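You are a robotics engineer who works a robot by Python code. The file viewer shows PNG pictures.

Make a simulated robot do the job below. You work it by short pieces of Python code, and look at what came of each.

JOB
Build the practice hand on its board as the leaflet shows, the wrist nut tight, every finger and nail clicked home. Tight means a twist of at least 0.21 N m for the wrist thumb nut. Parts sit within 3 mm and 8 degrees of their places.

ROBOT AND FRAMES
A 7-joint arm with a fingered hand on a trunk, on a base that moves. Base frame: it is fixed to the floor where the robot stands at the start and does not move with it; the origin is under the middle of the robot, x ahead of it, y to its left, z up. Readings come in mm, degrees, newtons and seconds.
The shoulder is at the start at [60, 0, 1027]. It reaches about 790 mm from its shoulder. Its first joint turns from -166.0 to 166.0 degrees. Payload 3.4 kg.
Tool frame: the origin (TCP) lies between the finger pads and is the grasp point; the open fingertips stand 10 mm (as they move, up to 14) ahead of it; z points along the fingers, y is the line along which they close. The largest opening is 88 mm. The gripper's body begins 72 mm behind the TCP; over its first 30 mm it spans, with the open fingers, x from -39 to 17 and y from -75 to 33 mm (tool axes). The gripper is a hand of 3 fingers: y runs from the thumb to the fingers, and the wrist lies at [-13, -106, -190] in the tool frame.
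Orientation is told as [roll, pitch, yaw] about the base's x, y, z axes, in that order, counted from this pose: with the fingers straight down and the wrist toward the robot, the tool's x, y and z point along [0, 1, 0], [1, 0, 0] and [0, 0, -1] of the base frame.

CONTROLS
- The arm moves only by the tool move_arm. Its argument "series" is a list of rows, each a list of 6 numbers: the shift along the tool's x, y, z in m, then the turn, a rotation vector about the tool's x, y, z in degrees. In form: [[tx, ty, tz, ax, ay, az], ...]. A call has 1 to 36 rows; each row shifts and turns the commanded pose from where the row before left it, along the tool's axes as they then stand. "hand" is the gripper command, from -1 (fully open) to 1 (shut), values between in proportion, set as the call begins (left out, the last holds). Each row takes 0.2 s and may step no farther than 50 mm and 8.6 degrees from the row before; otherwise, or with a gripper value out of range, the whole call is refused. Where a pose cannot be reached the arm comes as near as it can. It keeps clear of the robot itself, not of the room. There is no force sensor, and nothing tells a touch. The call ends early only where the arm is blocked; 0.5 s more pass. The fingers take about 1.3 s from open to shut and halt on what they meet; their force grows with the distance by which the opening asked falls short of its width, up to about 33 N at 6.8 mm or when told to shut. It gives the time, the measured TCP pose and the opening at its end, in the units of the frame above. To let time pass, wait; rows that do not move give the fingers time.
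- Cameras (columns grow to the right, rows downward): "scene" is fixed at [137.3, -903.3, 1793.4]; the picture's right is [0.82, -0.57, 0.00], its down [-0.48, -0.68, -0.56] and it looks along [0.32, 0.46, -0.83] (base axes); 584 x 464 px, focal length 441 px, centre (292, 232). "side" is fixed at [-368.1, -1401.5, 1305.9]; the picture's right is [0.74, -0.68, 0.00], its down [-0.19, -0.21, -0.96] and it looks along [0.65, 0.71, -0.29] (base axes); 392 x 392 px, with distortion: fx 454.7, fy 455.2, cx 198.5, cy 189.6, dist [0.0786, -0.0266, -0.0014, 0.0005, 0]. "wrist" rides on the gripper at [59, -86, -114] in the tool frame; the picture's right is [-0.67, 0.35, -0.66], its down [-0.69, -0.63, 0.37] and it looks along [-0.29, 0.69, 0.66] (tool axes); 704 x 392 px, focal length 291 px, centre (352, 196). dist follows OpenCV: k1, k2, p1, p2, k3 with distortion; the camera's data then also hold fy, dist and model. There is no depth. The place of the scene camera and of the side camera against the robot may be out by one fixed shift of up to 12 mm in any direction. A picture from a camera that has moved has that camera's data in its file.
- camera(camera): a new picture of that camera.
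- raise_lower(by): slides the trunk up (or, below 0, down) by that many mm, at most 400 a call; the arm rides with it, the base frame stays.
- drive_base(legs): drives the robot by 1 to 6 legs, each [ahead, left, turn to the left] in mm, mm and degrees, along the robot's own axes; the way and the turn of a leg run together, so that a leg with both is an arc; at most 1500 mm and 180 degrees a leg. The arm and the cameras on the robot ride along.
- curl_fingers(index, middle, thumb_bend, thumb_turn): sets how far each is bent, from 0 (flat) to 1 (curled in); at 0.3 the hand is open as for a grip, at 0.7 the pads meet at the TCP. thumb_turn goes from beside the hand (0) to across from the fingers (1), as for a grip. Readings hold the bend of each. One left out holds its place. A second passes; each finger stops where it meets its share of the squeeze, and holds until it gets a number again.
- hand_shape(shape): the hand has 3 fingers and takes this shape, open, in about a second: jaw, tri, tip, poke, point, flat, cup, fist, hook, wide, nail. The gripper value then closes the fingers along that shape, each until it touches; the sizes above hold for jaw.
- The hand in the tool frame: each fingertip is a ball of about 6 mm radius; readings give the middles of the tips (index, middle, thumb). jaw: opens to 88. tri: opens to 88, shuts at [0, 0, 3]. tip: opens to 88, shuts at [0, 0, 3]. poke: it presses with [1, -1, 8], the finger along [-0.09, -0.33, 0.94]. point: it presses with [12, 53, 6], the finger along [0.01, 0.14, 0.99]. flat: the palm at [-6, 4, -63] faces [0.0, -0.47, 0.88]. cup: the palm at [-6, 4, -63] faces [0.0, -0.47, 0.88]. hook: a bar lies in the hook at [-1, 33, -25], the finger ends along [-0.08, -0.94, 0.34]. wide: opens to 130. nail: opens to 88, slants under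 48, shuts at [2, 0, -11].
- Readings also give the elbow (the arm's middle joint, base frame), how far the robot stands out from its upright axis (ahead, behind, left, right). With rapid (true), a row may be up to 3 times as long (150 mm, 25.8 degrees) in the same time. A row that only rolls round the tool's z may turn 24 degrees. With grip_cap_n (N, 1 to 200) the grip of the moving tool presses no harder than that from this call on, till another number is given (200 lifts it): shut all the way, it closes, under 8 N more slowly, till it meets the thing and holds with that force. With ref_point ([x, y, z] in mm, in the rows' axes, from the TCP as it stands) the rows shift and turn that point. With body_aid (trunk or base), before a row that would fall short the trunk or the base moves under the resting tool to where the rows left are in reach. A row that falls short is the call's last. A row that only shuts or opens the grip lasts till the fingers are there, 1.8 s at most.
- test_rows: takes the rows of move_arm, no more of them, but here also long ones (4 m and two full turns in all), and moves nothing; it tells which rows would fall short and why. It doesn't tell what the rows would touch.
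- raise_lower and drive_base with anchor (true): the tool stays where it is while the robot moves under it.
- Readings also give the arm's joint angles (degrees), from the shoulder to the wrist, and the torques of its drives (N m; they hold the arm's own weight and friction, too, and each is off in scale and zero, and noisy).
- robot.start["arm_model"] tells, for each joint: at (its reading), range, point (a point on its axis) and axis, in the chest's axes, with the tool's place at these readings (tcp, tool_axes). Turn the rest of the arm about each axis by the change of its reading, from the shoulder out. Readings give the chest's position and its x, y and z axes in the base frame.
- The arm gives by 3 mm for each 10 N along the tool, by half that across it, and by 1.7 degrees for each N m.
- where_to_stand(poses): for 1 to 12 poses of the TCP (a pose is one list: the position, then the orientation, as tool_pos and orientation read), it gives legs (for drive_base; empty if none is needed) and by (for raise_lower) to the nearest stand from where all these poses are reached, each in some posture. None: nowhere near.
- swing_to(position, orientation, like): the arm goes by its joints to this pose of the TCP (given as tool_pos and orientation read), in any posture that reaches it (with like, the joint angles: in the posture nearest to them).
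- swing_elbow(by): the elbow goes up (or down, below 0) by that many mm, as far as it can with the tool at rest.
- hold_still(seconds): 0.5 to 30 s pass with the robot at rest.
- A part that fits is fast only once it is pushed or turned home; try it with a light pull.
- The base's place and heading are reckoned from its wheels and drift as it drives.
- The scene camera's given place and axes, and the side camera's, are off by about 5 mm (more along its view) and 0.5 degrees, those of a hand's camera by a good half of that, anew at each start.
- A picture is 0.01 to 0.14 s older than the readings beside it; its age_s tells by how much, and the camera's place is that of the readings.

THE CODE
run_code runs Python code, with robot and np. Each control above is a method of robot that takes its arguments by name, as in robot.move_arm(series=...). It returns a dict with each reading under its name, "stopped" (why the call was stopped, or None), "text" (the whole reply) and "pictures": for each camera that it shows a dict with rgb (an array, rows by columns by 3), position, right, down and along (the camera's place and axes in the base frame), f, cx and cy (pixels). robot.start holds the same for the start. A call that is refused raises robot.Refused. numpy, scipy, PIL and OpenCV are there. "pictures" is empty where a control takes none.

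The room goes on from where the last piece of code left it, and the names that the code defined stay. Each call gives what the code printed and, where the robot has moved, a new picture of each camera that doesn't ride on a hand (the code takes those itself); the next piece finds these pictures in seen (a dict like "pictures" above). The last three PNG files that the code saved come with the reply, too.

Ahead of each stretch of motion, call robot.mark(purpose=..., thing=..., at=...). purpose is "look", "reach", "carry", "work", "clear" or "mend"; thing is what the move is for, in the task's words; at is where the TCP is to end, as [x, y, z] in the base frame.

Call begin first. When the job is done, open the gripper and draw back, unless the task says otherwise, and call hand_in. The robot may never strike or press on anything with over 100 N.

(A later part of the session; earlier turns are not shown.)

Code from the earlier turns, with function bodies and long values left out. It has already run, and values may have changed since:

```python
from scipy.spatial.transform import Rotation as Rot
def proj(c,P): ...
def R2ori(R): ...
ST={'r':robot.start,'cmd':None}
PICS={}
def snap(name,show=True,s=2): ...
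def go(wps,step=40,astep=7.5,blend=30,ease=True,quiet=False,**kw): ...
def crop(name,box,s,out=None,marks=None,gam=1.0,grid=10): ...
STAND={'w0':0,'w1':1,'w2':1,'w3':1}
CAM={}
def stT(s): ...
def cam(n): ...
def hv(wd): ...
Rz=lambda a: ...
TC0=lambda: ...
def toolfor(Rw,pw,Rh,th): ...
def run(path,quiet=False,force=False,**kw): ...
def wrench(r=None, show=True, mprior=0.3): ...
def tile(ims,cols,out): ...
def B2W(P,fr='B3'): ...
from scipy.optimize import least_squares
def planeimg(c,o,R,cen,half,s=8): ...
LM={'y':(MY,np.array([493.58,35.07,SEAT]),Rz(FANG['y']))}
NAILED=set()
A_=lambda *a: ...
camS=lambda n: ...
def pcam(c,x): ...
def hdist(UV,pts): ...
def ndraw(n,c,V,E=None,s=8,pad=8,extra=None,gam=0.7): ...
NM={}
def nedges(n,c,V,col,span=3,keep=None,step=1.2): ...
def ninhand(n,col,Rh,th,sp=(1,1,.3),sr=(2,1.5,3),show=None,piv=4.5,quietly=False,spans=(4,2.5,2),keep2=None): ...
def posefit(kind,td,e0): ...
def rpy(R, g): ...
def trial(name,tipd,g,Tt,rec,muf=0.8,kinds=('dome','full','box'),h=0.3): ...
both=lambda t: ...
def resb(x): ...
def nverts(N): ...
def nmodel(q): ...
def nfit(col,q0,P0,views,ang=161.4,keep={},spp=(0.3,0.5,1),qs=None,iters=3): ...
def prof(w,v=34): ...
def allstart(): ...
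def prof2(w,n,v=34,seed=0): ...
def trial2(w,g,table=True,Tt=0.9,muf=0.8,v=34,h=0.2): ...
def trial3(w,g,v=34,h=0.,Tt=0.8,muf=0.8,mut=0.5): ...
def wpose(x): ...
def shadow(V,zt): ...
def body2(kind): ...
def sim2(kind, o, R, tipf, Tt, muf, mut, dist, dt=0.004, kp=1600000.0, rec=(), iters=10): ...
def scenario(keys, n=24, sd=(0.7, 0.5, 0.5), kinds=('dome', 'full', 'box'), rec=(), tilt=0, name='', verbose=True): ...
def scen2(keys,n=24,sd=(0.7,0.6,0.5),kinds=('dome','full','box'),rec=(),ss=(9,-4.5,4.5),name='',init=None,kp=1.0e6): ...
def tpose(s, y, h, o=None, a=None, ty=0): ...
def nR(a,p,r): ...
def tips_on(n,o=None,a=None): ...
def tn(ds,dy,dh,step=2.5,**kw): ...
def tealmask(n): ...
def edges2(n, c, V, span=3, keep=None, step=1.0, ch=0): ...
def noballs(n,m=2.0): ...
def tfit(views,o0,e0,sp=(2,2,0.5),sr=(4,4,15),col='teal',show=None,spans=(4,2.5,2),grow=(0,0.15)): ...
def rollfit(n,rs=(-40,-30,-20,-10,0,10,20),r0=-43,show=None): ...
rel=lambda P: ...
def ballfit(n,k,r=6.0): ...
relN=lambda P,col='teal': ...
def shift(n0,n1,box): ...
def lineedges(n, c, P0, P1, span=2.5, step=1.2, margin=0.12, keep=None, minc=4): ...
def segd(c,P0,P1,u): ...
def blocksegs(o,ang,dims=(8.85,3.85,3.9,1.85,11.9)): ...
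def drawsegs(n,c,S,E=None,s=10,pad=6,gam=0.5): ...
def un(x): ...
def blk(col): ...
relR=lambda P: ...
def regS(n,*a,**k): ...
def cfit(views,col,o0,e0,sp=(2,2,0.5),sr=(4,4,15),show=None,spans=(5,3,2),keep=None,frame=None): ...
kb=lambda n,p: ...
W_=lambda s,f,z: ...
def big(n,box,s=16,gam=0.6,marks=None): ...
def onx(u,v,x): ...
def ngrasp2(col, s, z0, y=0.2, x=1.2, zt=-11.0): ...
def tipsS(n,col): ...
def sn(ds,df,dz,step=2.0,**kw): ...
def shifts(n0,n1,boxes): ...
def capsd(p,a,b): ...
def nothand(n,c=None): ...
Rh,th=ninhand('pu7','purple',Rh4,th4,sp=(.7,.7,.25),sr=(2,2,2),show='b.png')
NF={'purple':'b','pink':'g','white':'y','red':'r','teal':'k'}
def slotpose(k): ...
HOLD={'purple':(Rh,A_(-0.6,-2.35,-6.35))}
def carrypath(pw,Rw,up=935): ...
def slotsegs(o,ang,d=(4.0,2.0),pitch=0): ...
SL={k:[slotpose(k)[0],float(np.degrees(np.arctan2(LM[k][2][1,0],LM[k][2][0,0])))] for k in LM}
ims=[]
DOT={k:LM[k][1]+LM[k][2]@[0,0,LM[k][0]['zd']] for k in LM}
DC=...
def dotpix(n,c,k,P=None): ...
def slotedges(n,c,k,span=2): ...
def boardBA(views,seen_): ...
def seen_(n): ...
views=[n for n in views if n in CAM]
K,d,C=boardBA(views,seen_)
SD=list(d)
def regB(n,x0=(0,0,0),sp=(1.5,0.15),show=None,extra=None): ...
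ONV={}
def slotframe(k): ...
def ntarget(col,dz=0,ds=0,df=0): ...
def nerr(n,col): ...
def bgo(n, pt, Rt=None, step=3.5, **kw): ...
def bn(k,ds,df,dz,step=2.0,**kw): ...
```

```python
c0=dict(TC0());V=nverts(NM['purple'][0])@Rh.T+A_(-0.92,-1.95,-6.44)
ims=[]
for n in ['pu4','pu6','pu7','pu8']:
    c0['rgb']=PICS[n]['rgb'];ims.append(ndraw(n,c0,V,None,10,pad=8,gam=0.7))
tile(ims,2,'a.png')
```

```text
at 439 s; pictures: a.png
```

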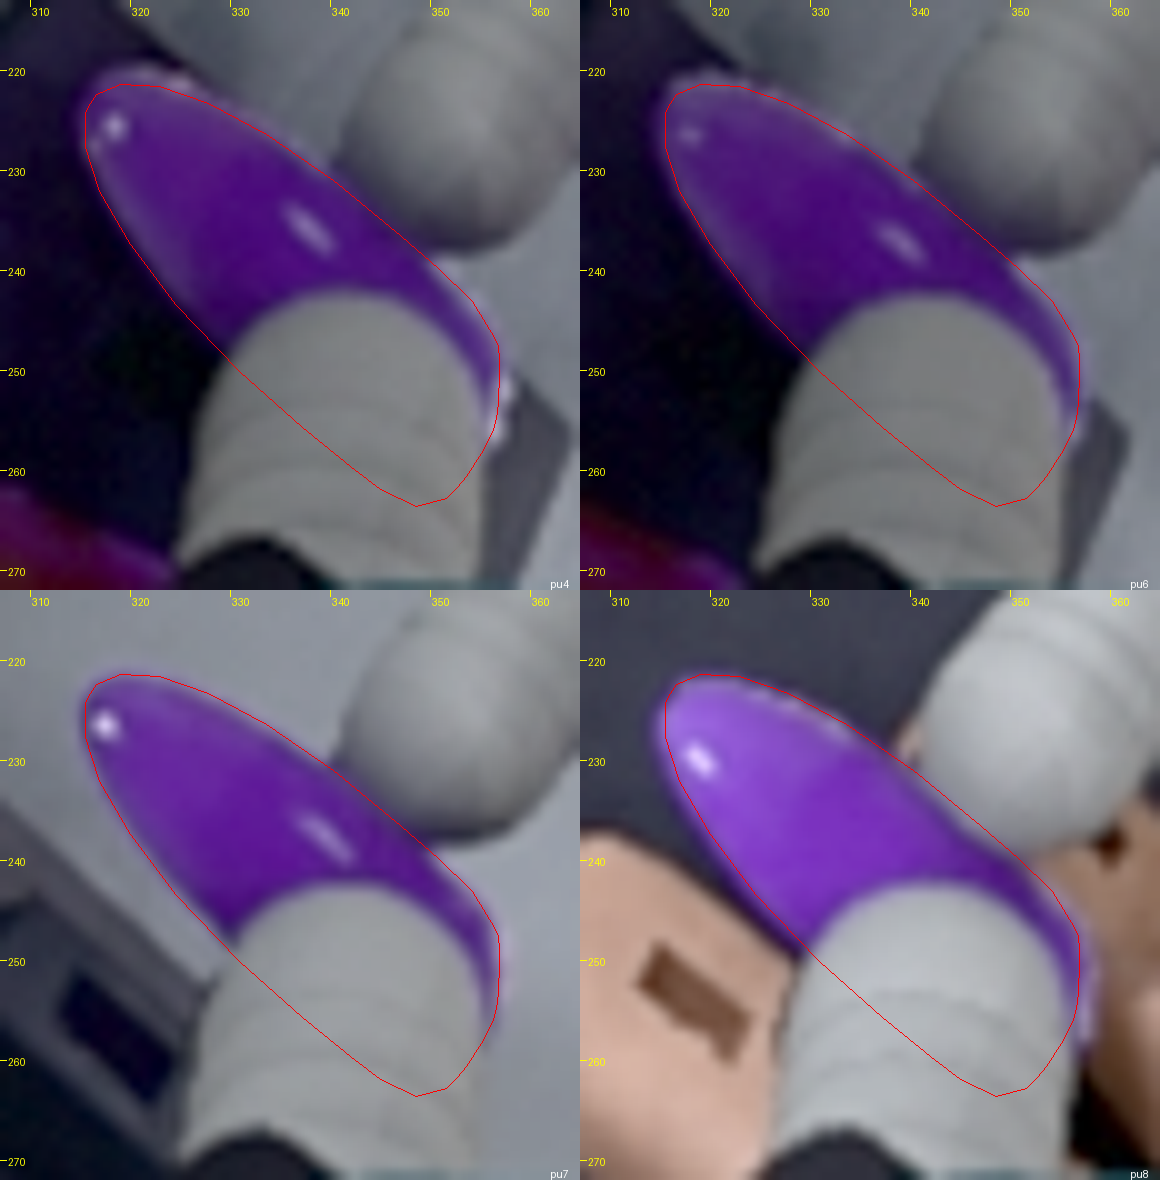

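```python
def Rin(r,p,y): return np.diag([1,-1,-1.])@Rot.from_euler('xyz',[r,p,y],degrees=True).as_matrix()
HOLD['purple']=(Rin(0.5,1.5,1.0),A_(-0.6,-2.35,-6.35))
bgo('pu8',*ntarget('purple',6.2),step=4.5)
snap('pu9',False);regB('pu9');nerr('pu9','purple');wrench()
crop('pu9',(250,195,410,375),6,'a.png',gam=0.8)
```

```text
t 440.6 pos [442.1, 94.0, 817.8] ori [1.3, -0.7, 69.3] w 5.0 stop None | cmd [443.8  95.5 818.4] [ 1.7 -0.6 69.4]
   q [-50.3, 53.3, 15.8, 72.7, -10.4, 18.2, -4.2] tq [0.23, -12.77, 1.46, -4.85, 0.04, -0.47, -0.06] chest [114.7, -451.5, 1023.1]
pu9 regB [-0.02  0.02 -1.46 -0.09  0.02 -0.13] sd [0.3  0.12 0.41] tp [434.88  99.08 817.18] slots {'g': 8} dots {'g': [-0.0, 0.0]} {} med 0.07
pu9 tab root vs slot (s,far,up) [ 2.51 -0.1   5.7 ] rpy [-0.22  0.15 -0.13]
   F [ 0.5  0.1 -0.4] Mz 0.07 +- 0.08 resid [ 0.65 -0.04  0.27  0.38 -0.05 -0.1  -0.06]
at 441 s; pictures: scene, side, a.png
```

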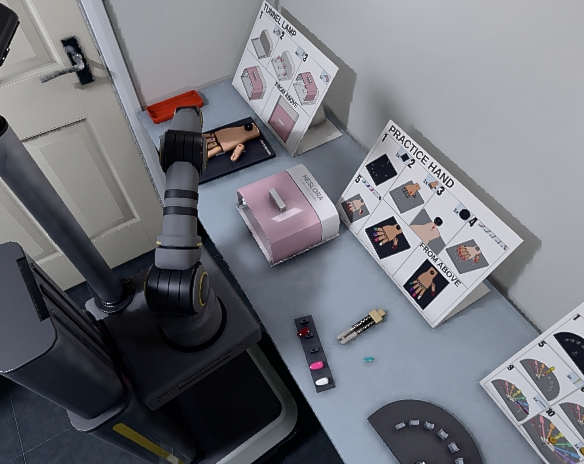

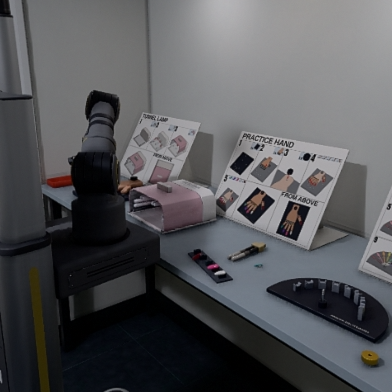

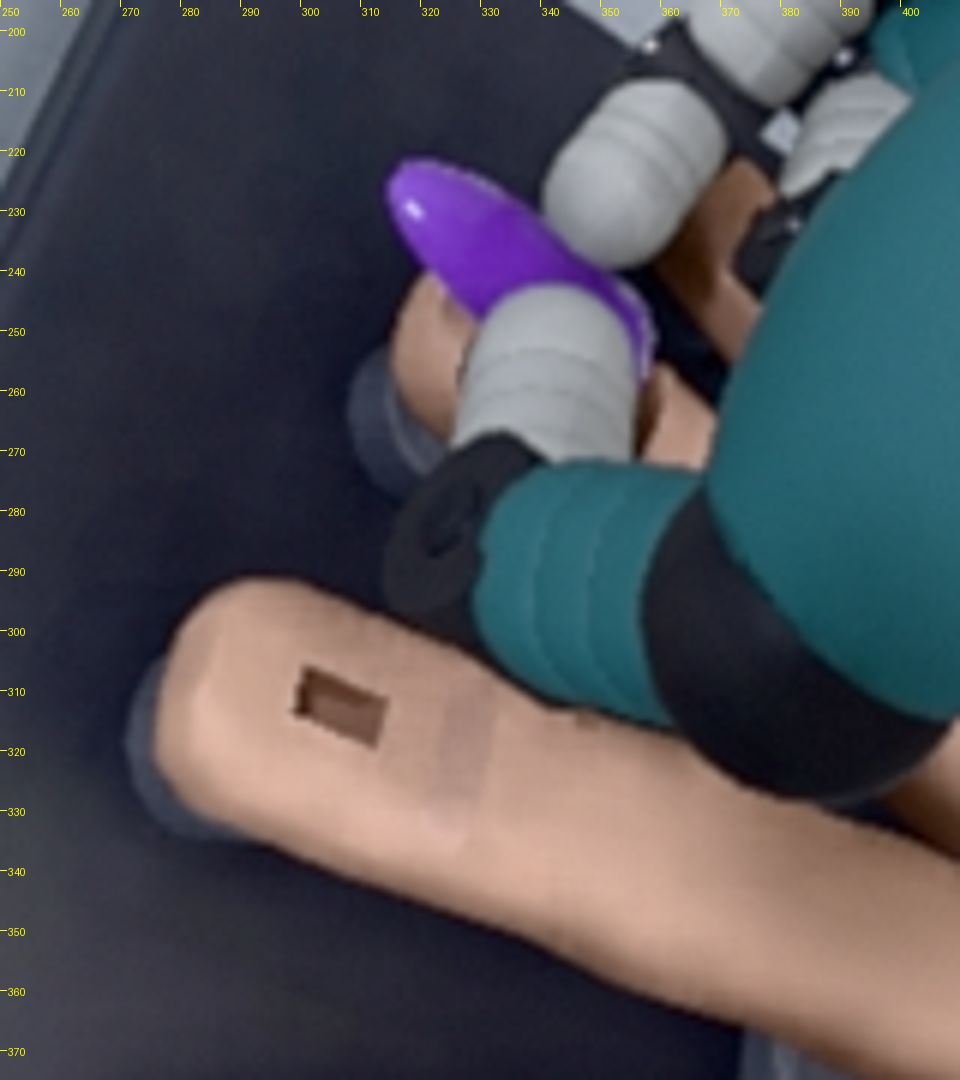

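```python
bn('b',-2.3,0.1,-0.2)
snap('pu10',False);regB('pu10');e=nerr('pu10','purple')
```

```text
t 441.5 pos [444.8, 93.5, 817.3] ori [1.5, -0.4, 69.9] w 5.0 stop None | cmd [446.   94.8 818.2] [ 1.7 -0.6 69.4]
   q [-49.6, 54.1, 16.7, 71.3, -10.4, 19.6, -5.3] tq [0.16, -12.36, 1.61, -5.4, 0.03, -0.29, -0.05] chest [114.6, -451.5, 1023.1]
pu10 regB [-0.65 -0.1  -0.86 -0.09  0.02 -0.19] sd [0.28 0.11 0.41] tp [437.    99.17 817.03] slots {'g': 8} dots {'g': [-0.0, 0.1]} {} med 0.03
pu10 tab root vs slot (s,far,up) [0.46 0.64 5.56] rpy [ 0.22 -0.02  0.36]
at 442 s; pictures: scene, side
```

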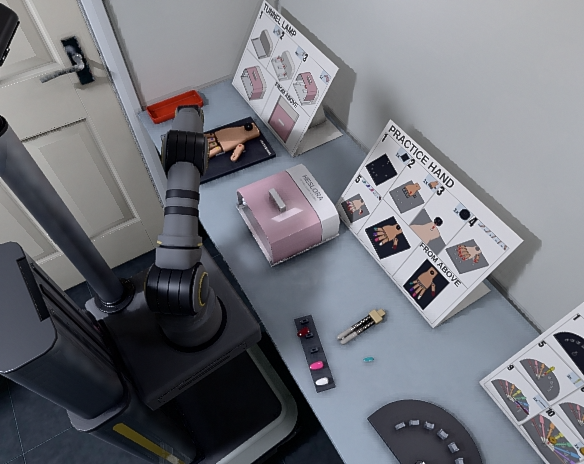

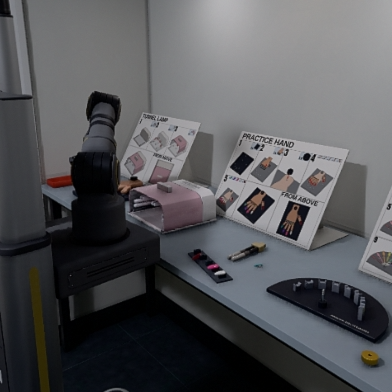

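```python
bn('b',-0.4,-0.6,-1.1)
snap('pu11',False);regB('pu11');e=nerr('pu11','purple');wrench()
BX={'nail':(312,217,334,240),'thumb':(328,240,356,268),'index':(342,208,370,236)}
shifts('pu10','pu11',BX)
```

```text
t 442.3 pos [446.4, 93.2, 816.8] ori [1.5, -0.4, 69.9] w 5.0 stop None | cmd [446.2  94.1 817.1] [ 1.7 -0.6 69.4]
   q [-49.3, 54.0, 16.8, 71.6, -10.4, 19.4, -5.5] tq [-0.19, -12.5, 1.3, -4.93, 0.0, -0.45, -0.02] chest [114.6, -451.5, 1023.1]
pu11 regB [ 0.25  0.19  0.06 -0.1   0.02 -0.18] sd [0.28 0.11 0.4 ] tp [438.13  98.19 816.61] slots {'g': 8} dots {'g': [-0.0, 0.1]} {} med 0.08
pu11 tab root vs slot (s,far,up) [-0.9   0.01  5.14] rpy [ 0.19 -0.    0.36]
   F [ 0.5  0.7 -1.1] Mz 0.00 +- 0.08 resid [ 0.23  0.29  0.03  0.29 -0.09 -0.09 -0.02]
pu10 pu11 {'nail': (array([-0.8, -0.7]), 0.925), 'thumb': (array([ 0. , -0.1]), 0.996), 'index': (array([-0.1,  0.1]), 0.996)}
at 442 s; pictures: scene, side
```

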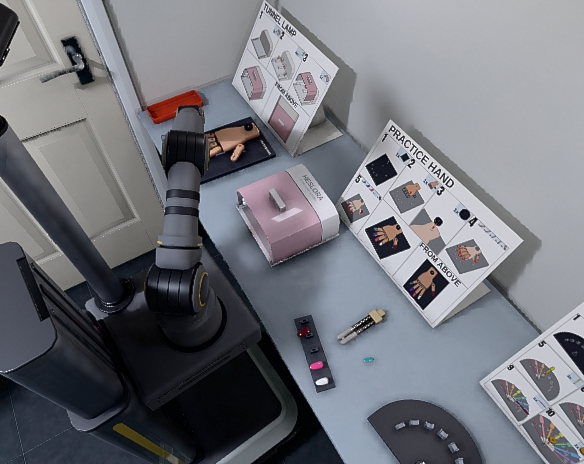

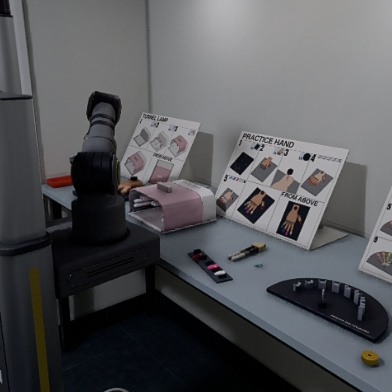

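```python
def held(ns,col,s=9,out='a.png',cols=2):
    Rh,th=HOLD[col];c0=dict(TC0());V=nverts(NM[col][0])@Rh.T+th+A_(-0.3,0.4,0);ims=[]
    for n in ns:
        c0['rgb']=PICS[n]['rgb'];ims.append(ndraw(n,c0,V,None,s,pad=14,gam=0.8))
    tile(ims,cols,out)
held(['pu10','pu11'],'purple')
```

```text
at 442 s; pictures: a.png
```

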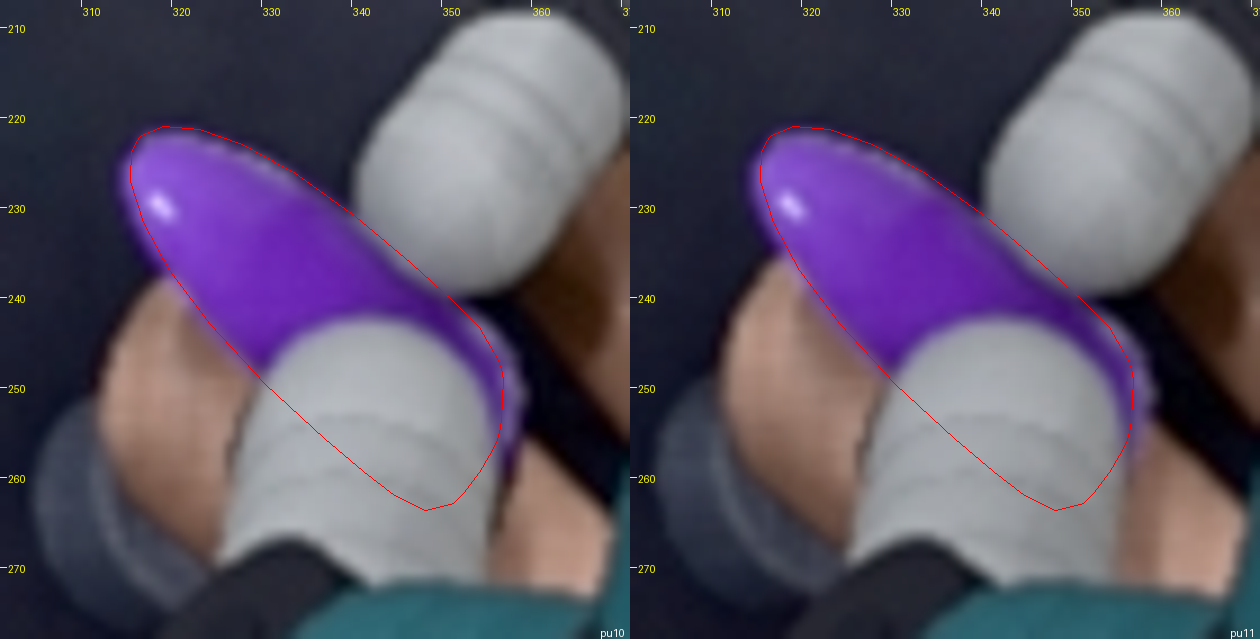

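```python
Q=stT('B3')[0].T;p,R=ST['cmd'];dd=lambda k,a,b,c:Q@Rz(SL[k][1])@[a,-b,c]
run([(p+dd('b',0.5,0,-0.2),R),(p+dd('b',0.6,0,-0.9),R),(p+dd('b',0.6,0,-1.9),R),(p+dd('b',0.6,0,-2.8),R)])
snap('pu12',False);regB('pu12');e=nerr('pu12','purple');wrench();print(ST['r']['fingertips'])
shifts('pu11','pu12',{'nail':(312,217,334,234),'thumb':(328,240,356,268),'index':(342,208,370,236)})
held(['pu11','pu12'],'purple')
```

```text
t 443.2 pos [446.1, 94.2, 814.7] ori [1.6, -0.3, 69.9] w 5.0 stop None | cmd [445.7  94.3 814.3] [ 1.7 -0.6 69.4]
   q [-49.5, 54.5, 16.7, 71.2, -10.4, 19.3, -5.5] tq [0.14, -12.16, 1.0, -5.41, -0.07, -0.34, -0.07] chest [114.5, -451.6, 1023.1]
pu12 regB [-0.4  -0.76  0.09 -0.1   0.   -0.17] sd [0.27 0.11 0.38] tp [438.03  98.9  814.17] slots {'g': 8} dots {'g': [0.0, 0.1]} {} med 0.02
pu12 tab root vs slot (s,far,up) [-0.6   0.68  2.71] rpy [ 0.26 -0.02  0.35]
   F [ 1.   0.2 -0.9] Mz 0.05 +- 0.08 resid [ 0.56  0.67 -0.26 -0.19 -0.16  0.02 -0.07]
[[3.0, 7.1, -10.0], [-7.5, -2.7, -44.1], [2.2, -12.2, -12.1]]
pu11 pu12 {'nail': (array([-0.1, -0.1]), 0.998), 'thumb': (array([-0.1, -0.1]), 0.994), 'index': (array([-0. ,  0.1]), 0.993)}
at 443 s; pictures: scene, side, a.png
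```

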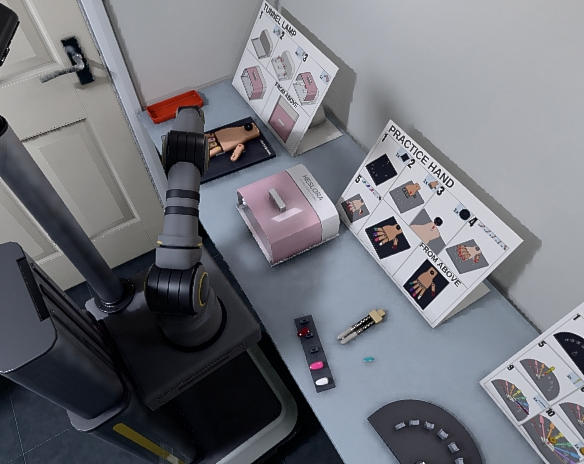

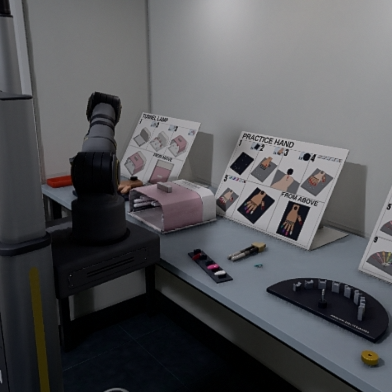

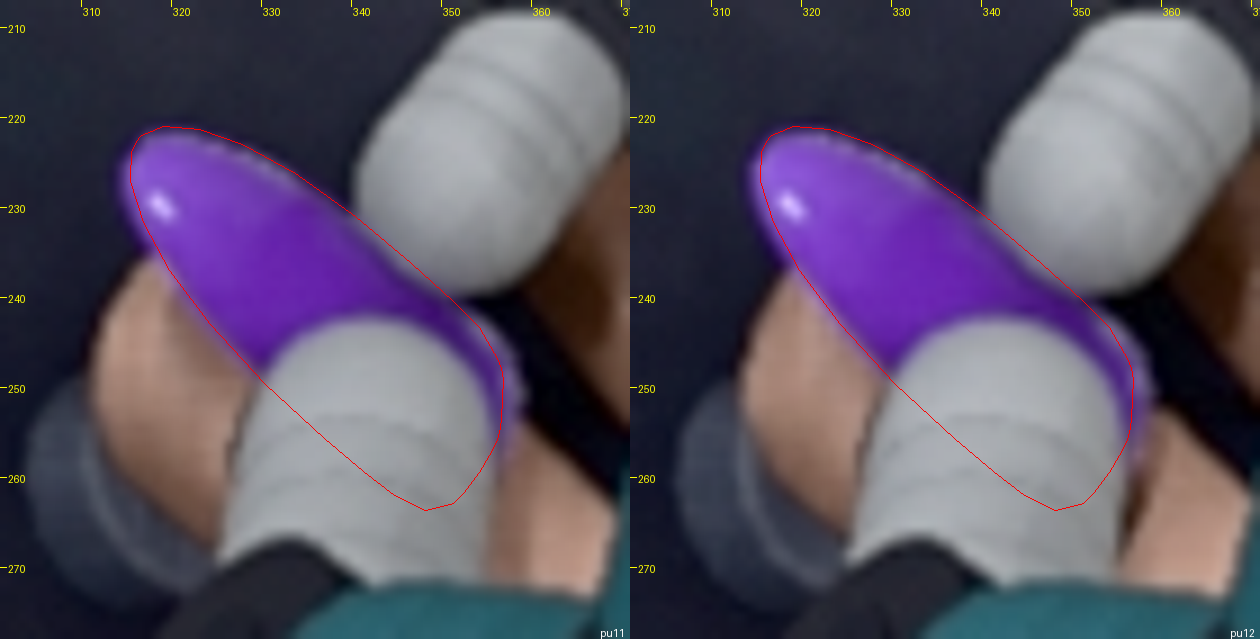

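```python
p,R=ST['cmd']
run([(p+dd('b',0.2,-0.4,-0.5),R),(p+dd('b',0.3,-0.5,-1.3),R),(p+dd('b',0.3,-0.5,-2.0),R)])
snap('pu13',False);regB('pu13');e=nerr('pu13','purple');wrench();print(ST['r']['fingertips'])
shifts('pu12','pu13',{'nail':(312,217,334,234),'thumb':(328,240,356,268),'index':(342,208,370,236)})
held(['pu12','pu13'],'purple')
```

```text
t 444.0 pos [446.3, 93.9, 812.8] ori [1.5, -0.3, 69.8] w 5.0 stop None | cmd [445.2  94.  812.3] [ 1.7 -0.6 69.4]
   q [-49.6, 54.6, 16.6, 71.4, -10.5, 19.0, -5.3] tq [0.26, -12.3, 1.36, -4.66, 0.0, -0.33, -0.07] chest [114.6, -451.5, 1023.1]
pu13 regB [-0.32  0.08 -0.25 -0.1   0.01 -0.17] sd [0.29 0.11 0.38] tp [437.39  99.07 811.92] slots {'g': 8} dots {'g': [-0.0, 0.1]} {} med 0.06
pu13 tab root vs slot (s,far,up) [0.06 0.65 0.46] rpy [0.24 0.04 0.34]
   F [ 0.6 -0.1 -1.1] Mz 0.06 +- 0.08 resid [ 0.68  0.53  0.09  0.54 -0.09  0.03 -0.07]
[[3.0, 7.1, -10.0], [-7.5, -2.7, -44.1], [2.2, -12.2, -12.1]]
pu12 pu13 {'nail': (array([0.1, 0. ]), 0.999), 'thumb': (array([-0. , -0.1]), 0.993), 'index': (array([-0.1,  0.1]), 0.994)}
at 444 s; pictures: scene, side, a.png
```

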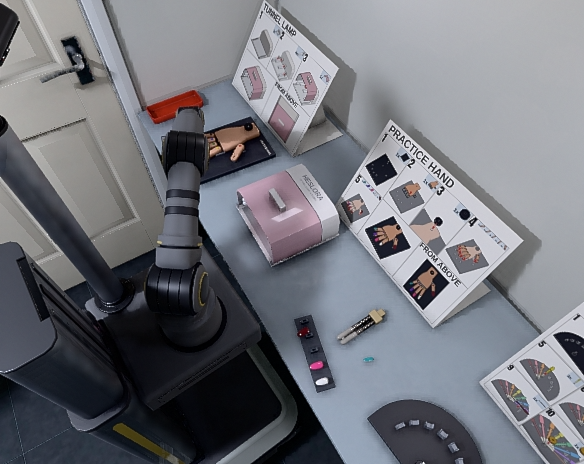

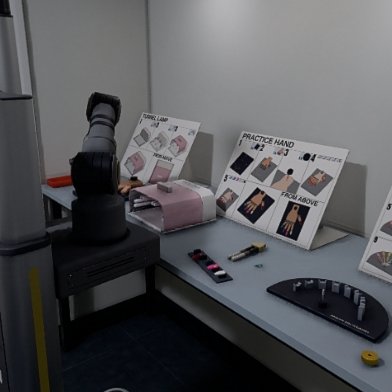

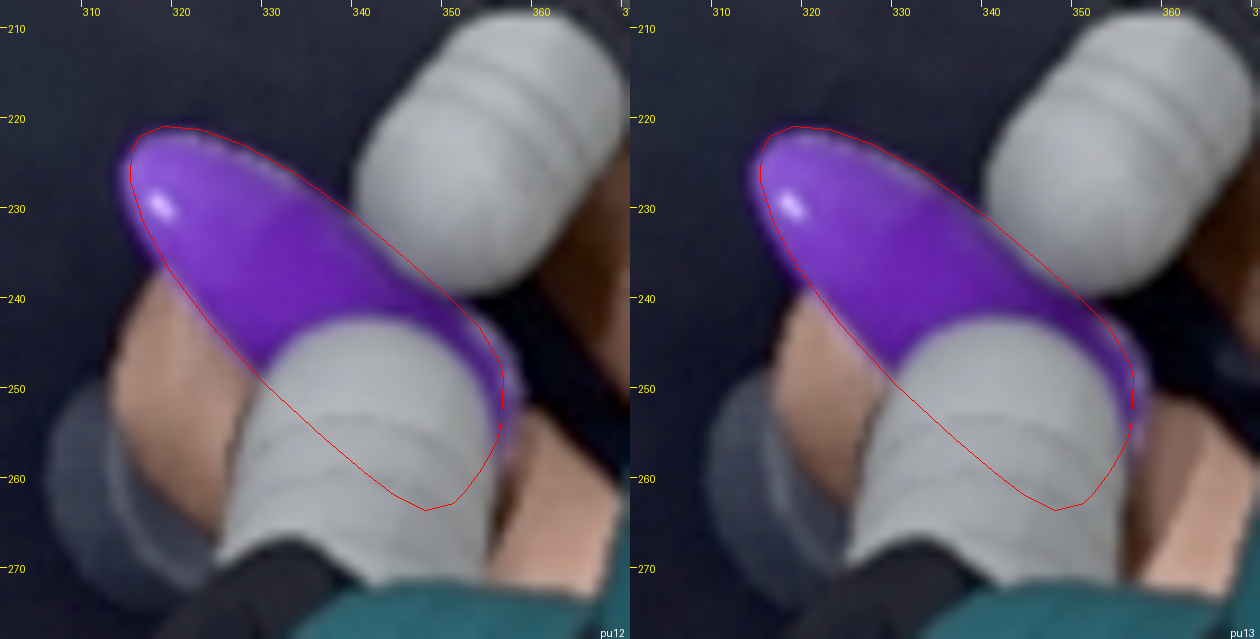

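```python
robot.mark(purpose='work',thing='purple nail',at=[float(x) for x in B2W(ntarget('purple',-1)[0])])
p,R=ST['cmd']
run([(p+dd('b',0,-0.1,-1.0),R),(p+dd('b',0,-0.2,-2.2),R),(p+dd('b',0,-0.2,-3.2),R)])
snap('pu14',False);regB('pu14');e=nerr('pu14','purple');wrench();print(ST['r']['fingertips'])
BX={'nail':(312,217,334,234),'thumb':(328,240,356,268),'index':(342,208,370,236)}
shifts('pu13','pu14',BX)
held(['pu13','pu14'],'purple')
```

```text
t 444.7 pos [445.6, 92.7, 811.6] ori [1.5, -0.4, 69.8] w 5.5 stop None | cmd [445.1  93.8 809.1] [ 1.7 -0.6 69.4]
   q [-49.7, 54.8, 16.6, 71.4, -10.5, 18.7, -5.3] tq [-0.1, -10.06, 0.41, -3.76, -0.11, 0.13, -0.07] chest [114.5, -451.6, 1023.2]
pu14 regB [ 0.14  0.86 -0.79 -0.09  0.02 -0.15] sd [0.29 0.11 0.38] tp [437.42  98.96 810.79] slots {'g': 7} dots {'g': [-0.0, 0.0]} {} med 0.05
pu14 tab root vs slot (s,far,up) [ 0.01  0.55 -0.68] rpy [0.14 0.05 0.32]
   F [ 0.6 -0.2 -4.6] Mz 0.00 +- 0.08 resid [ 0.32  2.83 -0.84  1.43 -0.2   0.5  -0.07]
[[3.0, 7.1, -10.0], [-7.5, -2.7, -44.1], [2.2, -12.2, -12.1]]
pu13 pu14 {'nail': (array([ 0.1, -0.2]), 0.996), 'thumb': (array([ 0. , -0.2]), 0.996), 'index': (array([ 0.2, -0.1]), 0.997)}
at 445 s; pictures: scene, side, a.png
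```

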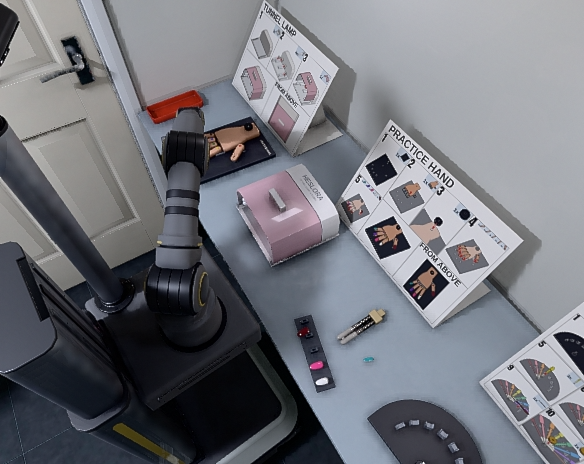

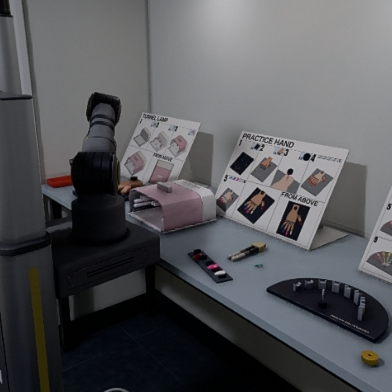

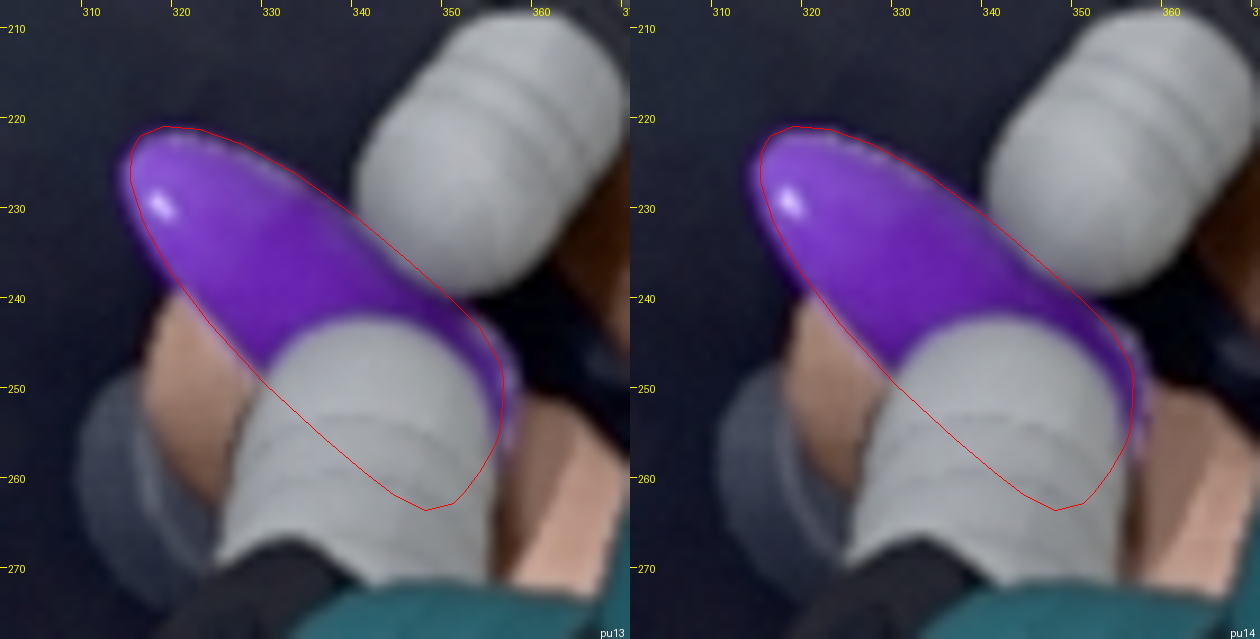

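```python
p,R=ST['cmd']
run([(p+dd('b',0,0,-1.2),R),(p+dd('b',0,0,-2.4),R),(p+dd('b',0,0,-3.3),R)])
snap('pu15',False);regB('pu15');e=nerr('pu15','purple');wrench();print(ST['r']['fingertips'])
shifts('pu14','pu15',BX)
held(['pu14','pu15'],'purple')
```

```text
t 445.6 pos [443.9, 95.6, 810.5] ori [1.5, -0.6, 69.8] w 6.7 stop None | cmd [445.1  93.8 805.8] [ 1.7 -0.6 69.4]
   q [-50.0, 55.1, 16.3, 71.1, -10.6, 18.5, -5.1] tq [-1.29, -7.1, 0.65, -2.17, -0.12, 0.17, -0.03] chest [113.0, -451.5, 1023.4]
pu15 regB [ 0.58 -0.83 -0.58 -0.09  0.02 -0.16] sd [0.3  0.12 0.38] tp [437.47  99.3  810.03] slots {'g': 7} dots {'g': [-0.0, 0.0]} {} med 0.08
pu15 tab root vs slot (s,far,up) [ 0.07  0.86 -1.44] rpy [-0.04  0.12  0.24]
   F [  0.5   3.6 -11.1] Mz -0.04 +- 0.08 resid [-0.87  5.89 -0.58  3.01 -0.21  0.54 -0.03]
[[3.3, 6.0, -10.7], [-7.5, -2.7, -44.1], [2.2, -12.2, -12.1]]
pu14 pu15 {'nail': (array([0.6, 0.1]), 0.995), 'thumb': (array([0.4, 0.4]), 0.994), 'index': (array([ 0.3, -0.1]), 0.996)}
at 446 s; pictures: scene, side, a.png
```

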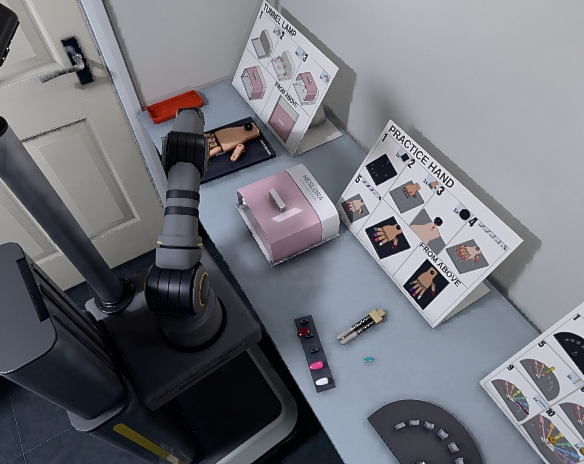

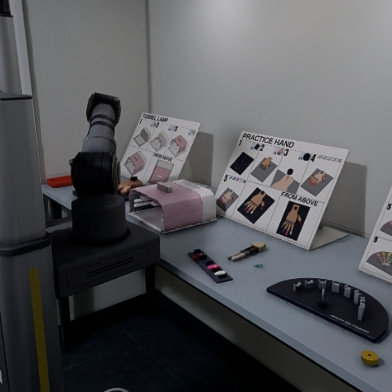

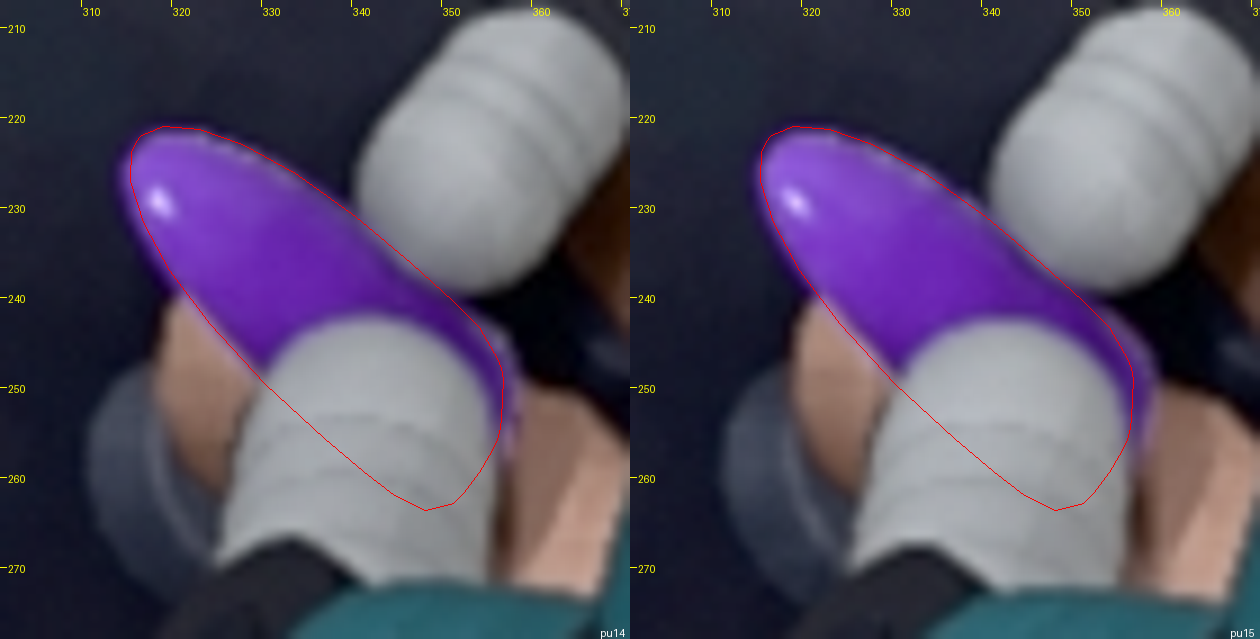

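```python
p,R=ST['cmd']
run([(p+dd('b',0,0,z),R) for z in (2,4.5,6.5,7.8)])
snap('pu16',False);regB('pu16');e=nerr('pu16','purple');wrench();print(ST['r']['fingertips'])
shifts('pu13','pu16',BX);shifts('pu13','pu16',{'finger':(306,243,324,268)})
held(['pu13','pu16'],'purple')
```

```text
t 446.5 pos [445.3, 93.3, 811.9] ori [1.5, -0.3, 69.7] w 4.7 stop None | cmd [445.1  93.8 813.6] [ 1.7 -0.6 69.4]
   q [-49.9, 54.4, 16.3, 71.7, -10.5, 18.7, -5.0] tq [-1.01, -13.95, 2.81, -5.12, 0.27, -0.42, 0.02] chest [114.8, -450.6, 1023.1]
pu16 regB [ 0.28  0.15 -0.71 -0.1   0.02 -0.15] sd [0.3  0.12 0.39] tp [437.02  98.94 811.19] slots {'g': 7} dots {'g': [-0.0, 0.0]} {} med 0.10
pu16 tab root vs slot (s,far,up) [ 0.39  0.42 -0.28] rpy [0.22 0.01 0.24]
   F [-2.  -0.5  2.3] Mz 0.06 +- 0.08 resid [-0.59 -1.17  1.54  0.09  0.18 -0.06  0.02]
[[2.4, 7.1, -9.7], [-7.5, -2.7, -44.1], [2.2, -12.2, -12.1]]
pu13 pu16 {'nail': (array([0.4, 0.3]), 0.996), 'thumb': (array([0.3, 0.2]), 0.996), 'index': (array([ 0.1, -0.1]), 0.997)}
pu13 pu16 {'finger': (array([ 1.4, -0.2]), 0.985)}
at 447 s; pictures: scene, side, a.png
```

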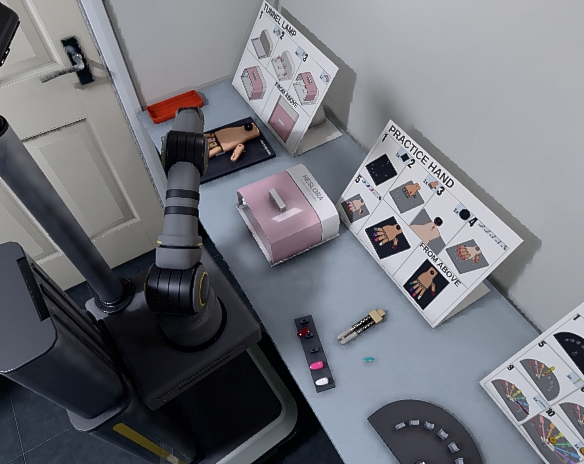

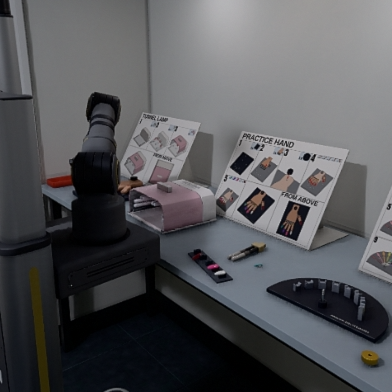

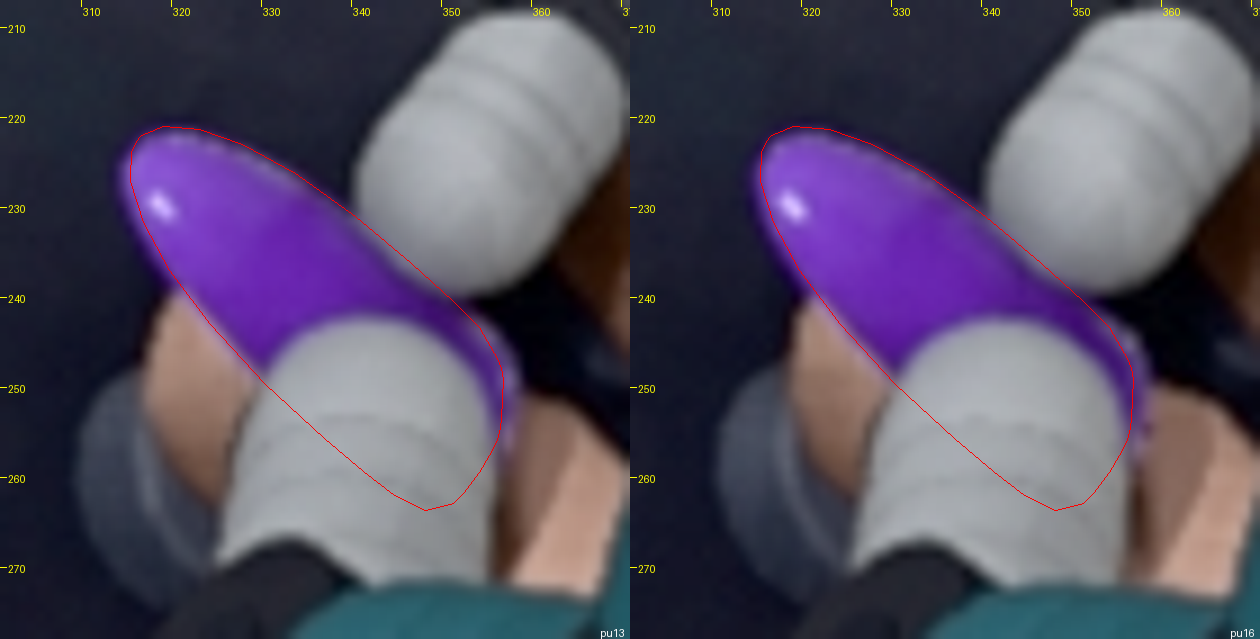

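```python
p,R=ST['cmd']
run([(p+dd('b',0,0,z),R) for z in (0.8,1.4)])
snap('pu17',False);regB('pu17');e=nerr('pu17','purple');wrench();print(ST['r']['fingertips'])
shifts('pu16','pu17',BX);shifts('pu16','pu17',{'finger':(314,243,326,262),'pad':(304,250,320,272),'g':(272,286,330,336),'corner':(262,150,300,185)})
held(['pu16','pu17'],'purple')
```

```text
t 447.2 pos [444.4, 92.8, 816.3] ori [1.4, -0.5, 69.7] w 4.3 stop None | cmd [445.1  93.8 815. ] [ 1.7 -0.6 69.4]
   q [-49.8, 54.0, 16.4, 71.9, -10.4, 18.9, -5.0] tq [-0.83, -12.93, 1.49, -4.93, 0.08, -0.27, 0.03] chest [114.4, -450.9, 1023.3]
pu17 regB [-0.21  0.78 -1.07 -0.09  0.02 -0.17] sd [0.29 0.12 0.4 ] tp [436.38  98.99 814.8 ] slots {'g': 8} dots {'g': [-0.0, 0.0]} {} med 0.05
pu17 tab root vs slot (s,far,up) [1.02 0.27 3.33] rpy [0.06 0.1  0.25]
   F [-0.8 -0.4  0.3] Mz -0.04 +- 0.08 resid [-0.41 -0.16  0.24  0.29 -0.01  0.09  0.03]
[[2.4, 7.1, -9.7], [-7.5, -2.7, -44.1], [1.5, -12.0, -10.6]]
pu16 pu17 {'nail': (array([-0.5, -0.3]), 0.994), 'thumb': (array([-0.8, -0.8]), 0.988), 'index': (array([-0.3,  0.4]), 0.994)}
pu16 pu17 {'finger': (array([-3.1,  3.3]), 0.978), 'pad': (array([-2.6,  3.5]), 0.98), 'g': (array([-2.4,  1.5]), 0.976), 'corner': (array([-2.,  4.]), 0.999)}
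at 447 s; pictures: scene, side, a.png
```

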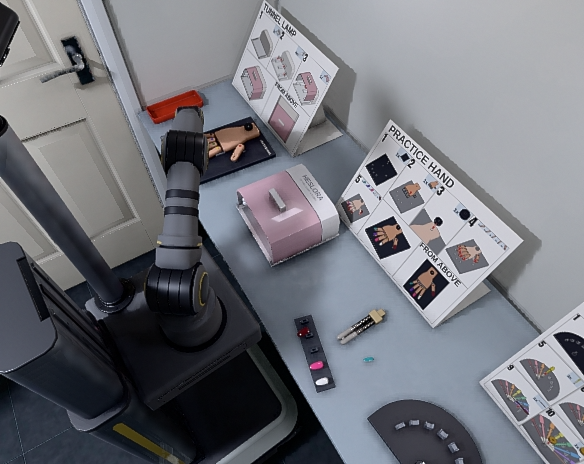

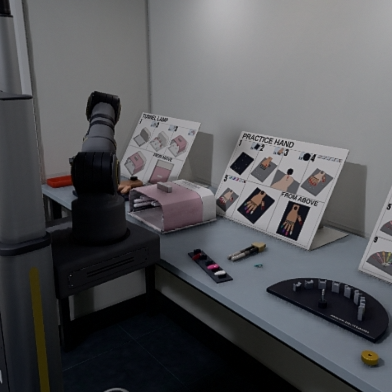

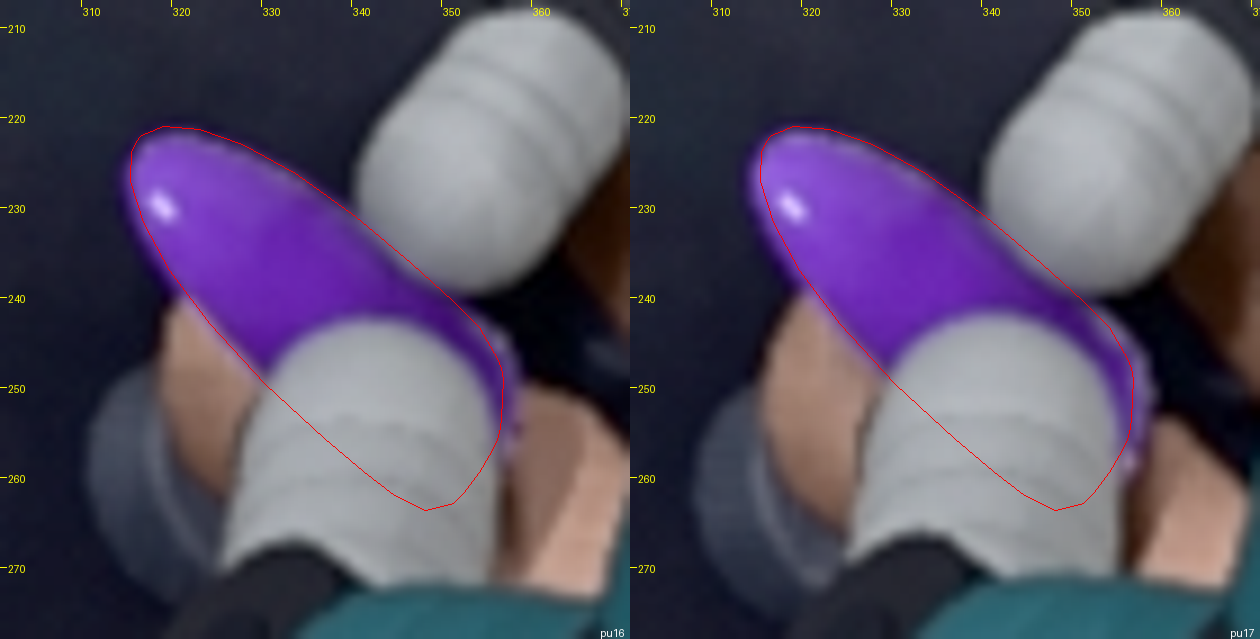

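```python
robot.mark(purpose='mend',thing='purple nail',at=[float(x) for x in B2W(ntarget('purple',0)[0])])
p,R=ST['cmd']
run([(p+dd('b',a,b,z),R) for a,b,z in [(-0.7,0.15,-0.1),(-0.9,0.2,-0.8),(-0.9,0.2,-2.0),(-0.9,0.2,-3.2),(-0.9,0.2,-3.9)]])
snap('pu18',False);regB('pu18');e=nerr('pu18','purple');wrench();print(ST['r']['fingertips'])
shifts('pu17','pu18',BX)
held(['pu14','pu18'],'purple')
```

```text
t 448.4 pos [445.1, 93.2, 811.4] ori [1.4, -0.4, 69.7] w 4.4 stop None | cmd [446.1  93.7 811.1] [ 1.7 -0.6 69.4]
   q [-49.7, 54.5, 16.4, 71.7, -10.5, 18.6, -5.2] tq [-0.28, -11.92, 1.08, -4.96, -0.06, -0.22, -0.08] chest [114.4, -450.9, 1023.3]
pu18 regB [-0.4   0.19  0.22 -0.1  -0.01 -0.15] sd [0.29 0.11 0.38] tp [437.35  98.48 811.55] slots {'g': 7} dots {'g': [0.0, 0.0]} {} med 0.06
pu18 tab root vs slot (s,far,up) [-0.05  0.07  0.08] rpy [0.13 0.07 0.24]
   F [ 0.4  0.  -1.3] Mz 0.06 +- 0.08 resid [ 0.14  0.91 -0.16  0.25 -0.15  0.15 -0.08]
[[2.4, 7.1, -9.7], [-7.5, -2.7, -44.1], [1.5, -12.0, -10.6]]
pu17 pu18 {'nail': (array([ 0.2, -0.4]), 0.994), 'thumb': (array([-0.1, -0.4]), 0.992), 'index': (array([-0. ,  0.1]), 0.994)}
at 448 s; pictures: scene, side, a.png
```

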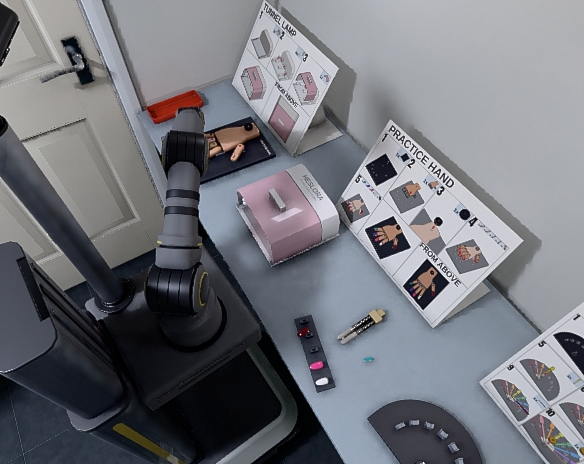

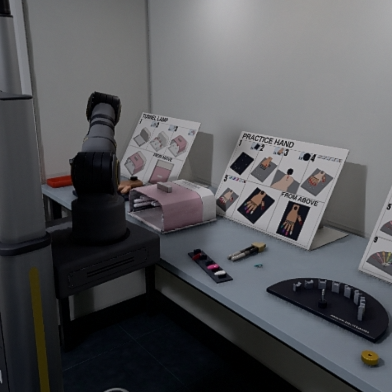

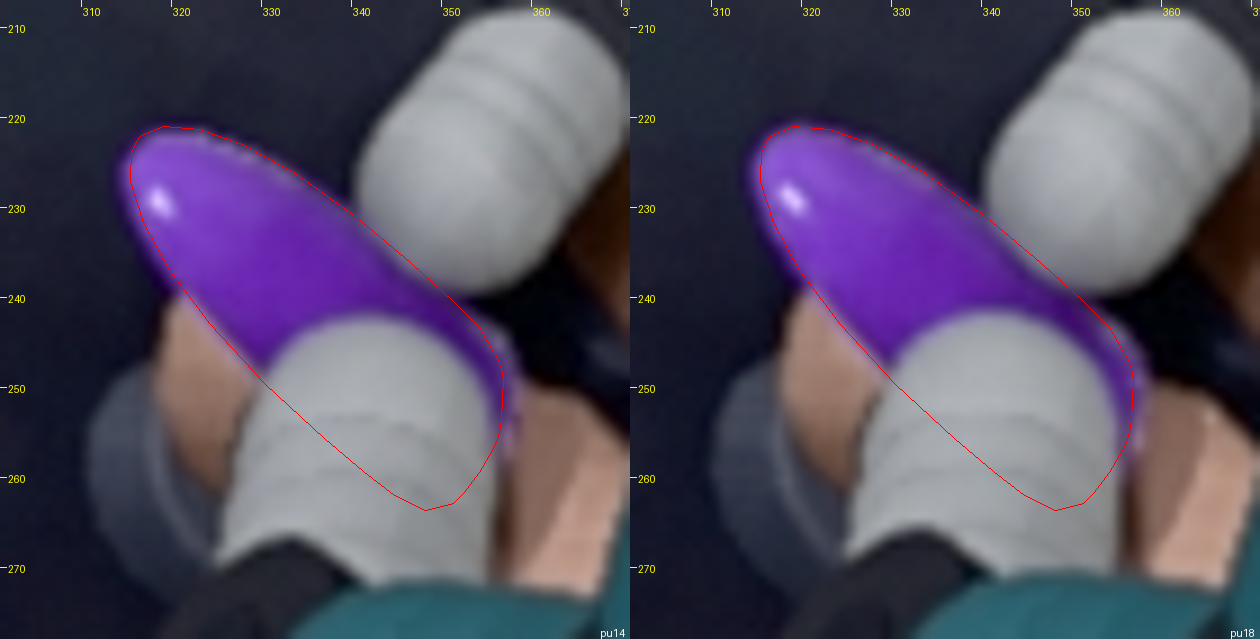

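```python
robot.mark(purpose='work',thing='purple nail',at=[float(x) for x in B2W(ntarget('purple',5,-1,3.2)[0])])
p,R=ST['cmd']
run([(p+dd('b',a,b,z),R) for a,b,z in [(0,0,0.3),(0,-0.3,0.5),(0,-1,1.0),(0,-1.5,3.5),(0,-1.2,7.5),(0,0,11)]],hand=hv(15),grip_cap_n=20)
snap('pu19',False);regB('pu19');e=nerr('pu19','purple');print(ST['r']['fingertips'])
so,sR=slotframe('b');fr=lambda k:(lambda P:((np.array(P)-SL[k][0])@Rz(SL[k][1])*[1,-1,1]).round(2))
o19=cfit(['pu19'],'purple',so+sR@[-0.2,-0.35,0],(SL['b'][1],0,0),sp=(1,1,0.3),sr=(2,2,2),show='b.png',frame=fr('b'))
crop('pu19',(265,195,405,335),7,'a.png',gam=0.8)
```

```text
t 450.6 pos [445.3, 93.5, 820.1] ori [1.4, -0.4, 69.7] w 15.3 stop None | cmd [446.1  93.7 822.1] [ 1.7 -0.6 69.4]
   q [-49.6, 53.5, 16.6, 71.7, -10.4, 19.7, -5.2] tq [-0.29, -13.11, 1.5, -5.51, 0.03, -0.31, -0.04] chest [114.4, -450.8, 1023.3]
pu19 regB [ 0.37  0.73 -0.28 -0.1   0.01 -0.14] sd [0.28 0.11 0.41] tp [437.51  98.85 820.17] slots {'g': 8} dots {'g': [-0.0, 0.0]} {} med 0.06
pu19 tab root vs slot (s,far,up) [-0.1   0.47  8.7 ] rpy [0.15 0.09 0.24]
[[1.9, 13.7, -10.8], [-7.1, -3.5, -39.8], [2.6, -13.9, -11.7]]
['pu19'] purple o [437.74  96.83 817.81] [-0.17  0.99  0.02] ypr [166.52   1.03  -0.16] sd [0.26 0.23 0.29 1.56 1.82 1.29] grow 0.03 [(60, 0.33)]
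at 451 s; pictures: scene, side, a.png
```

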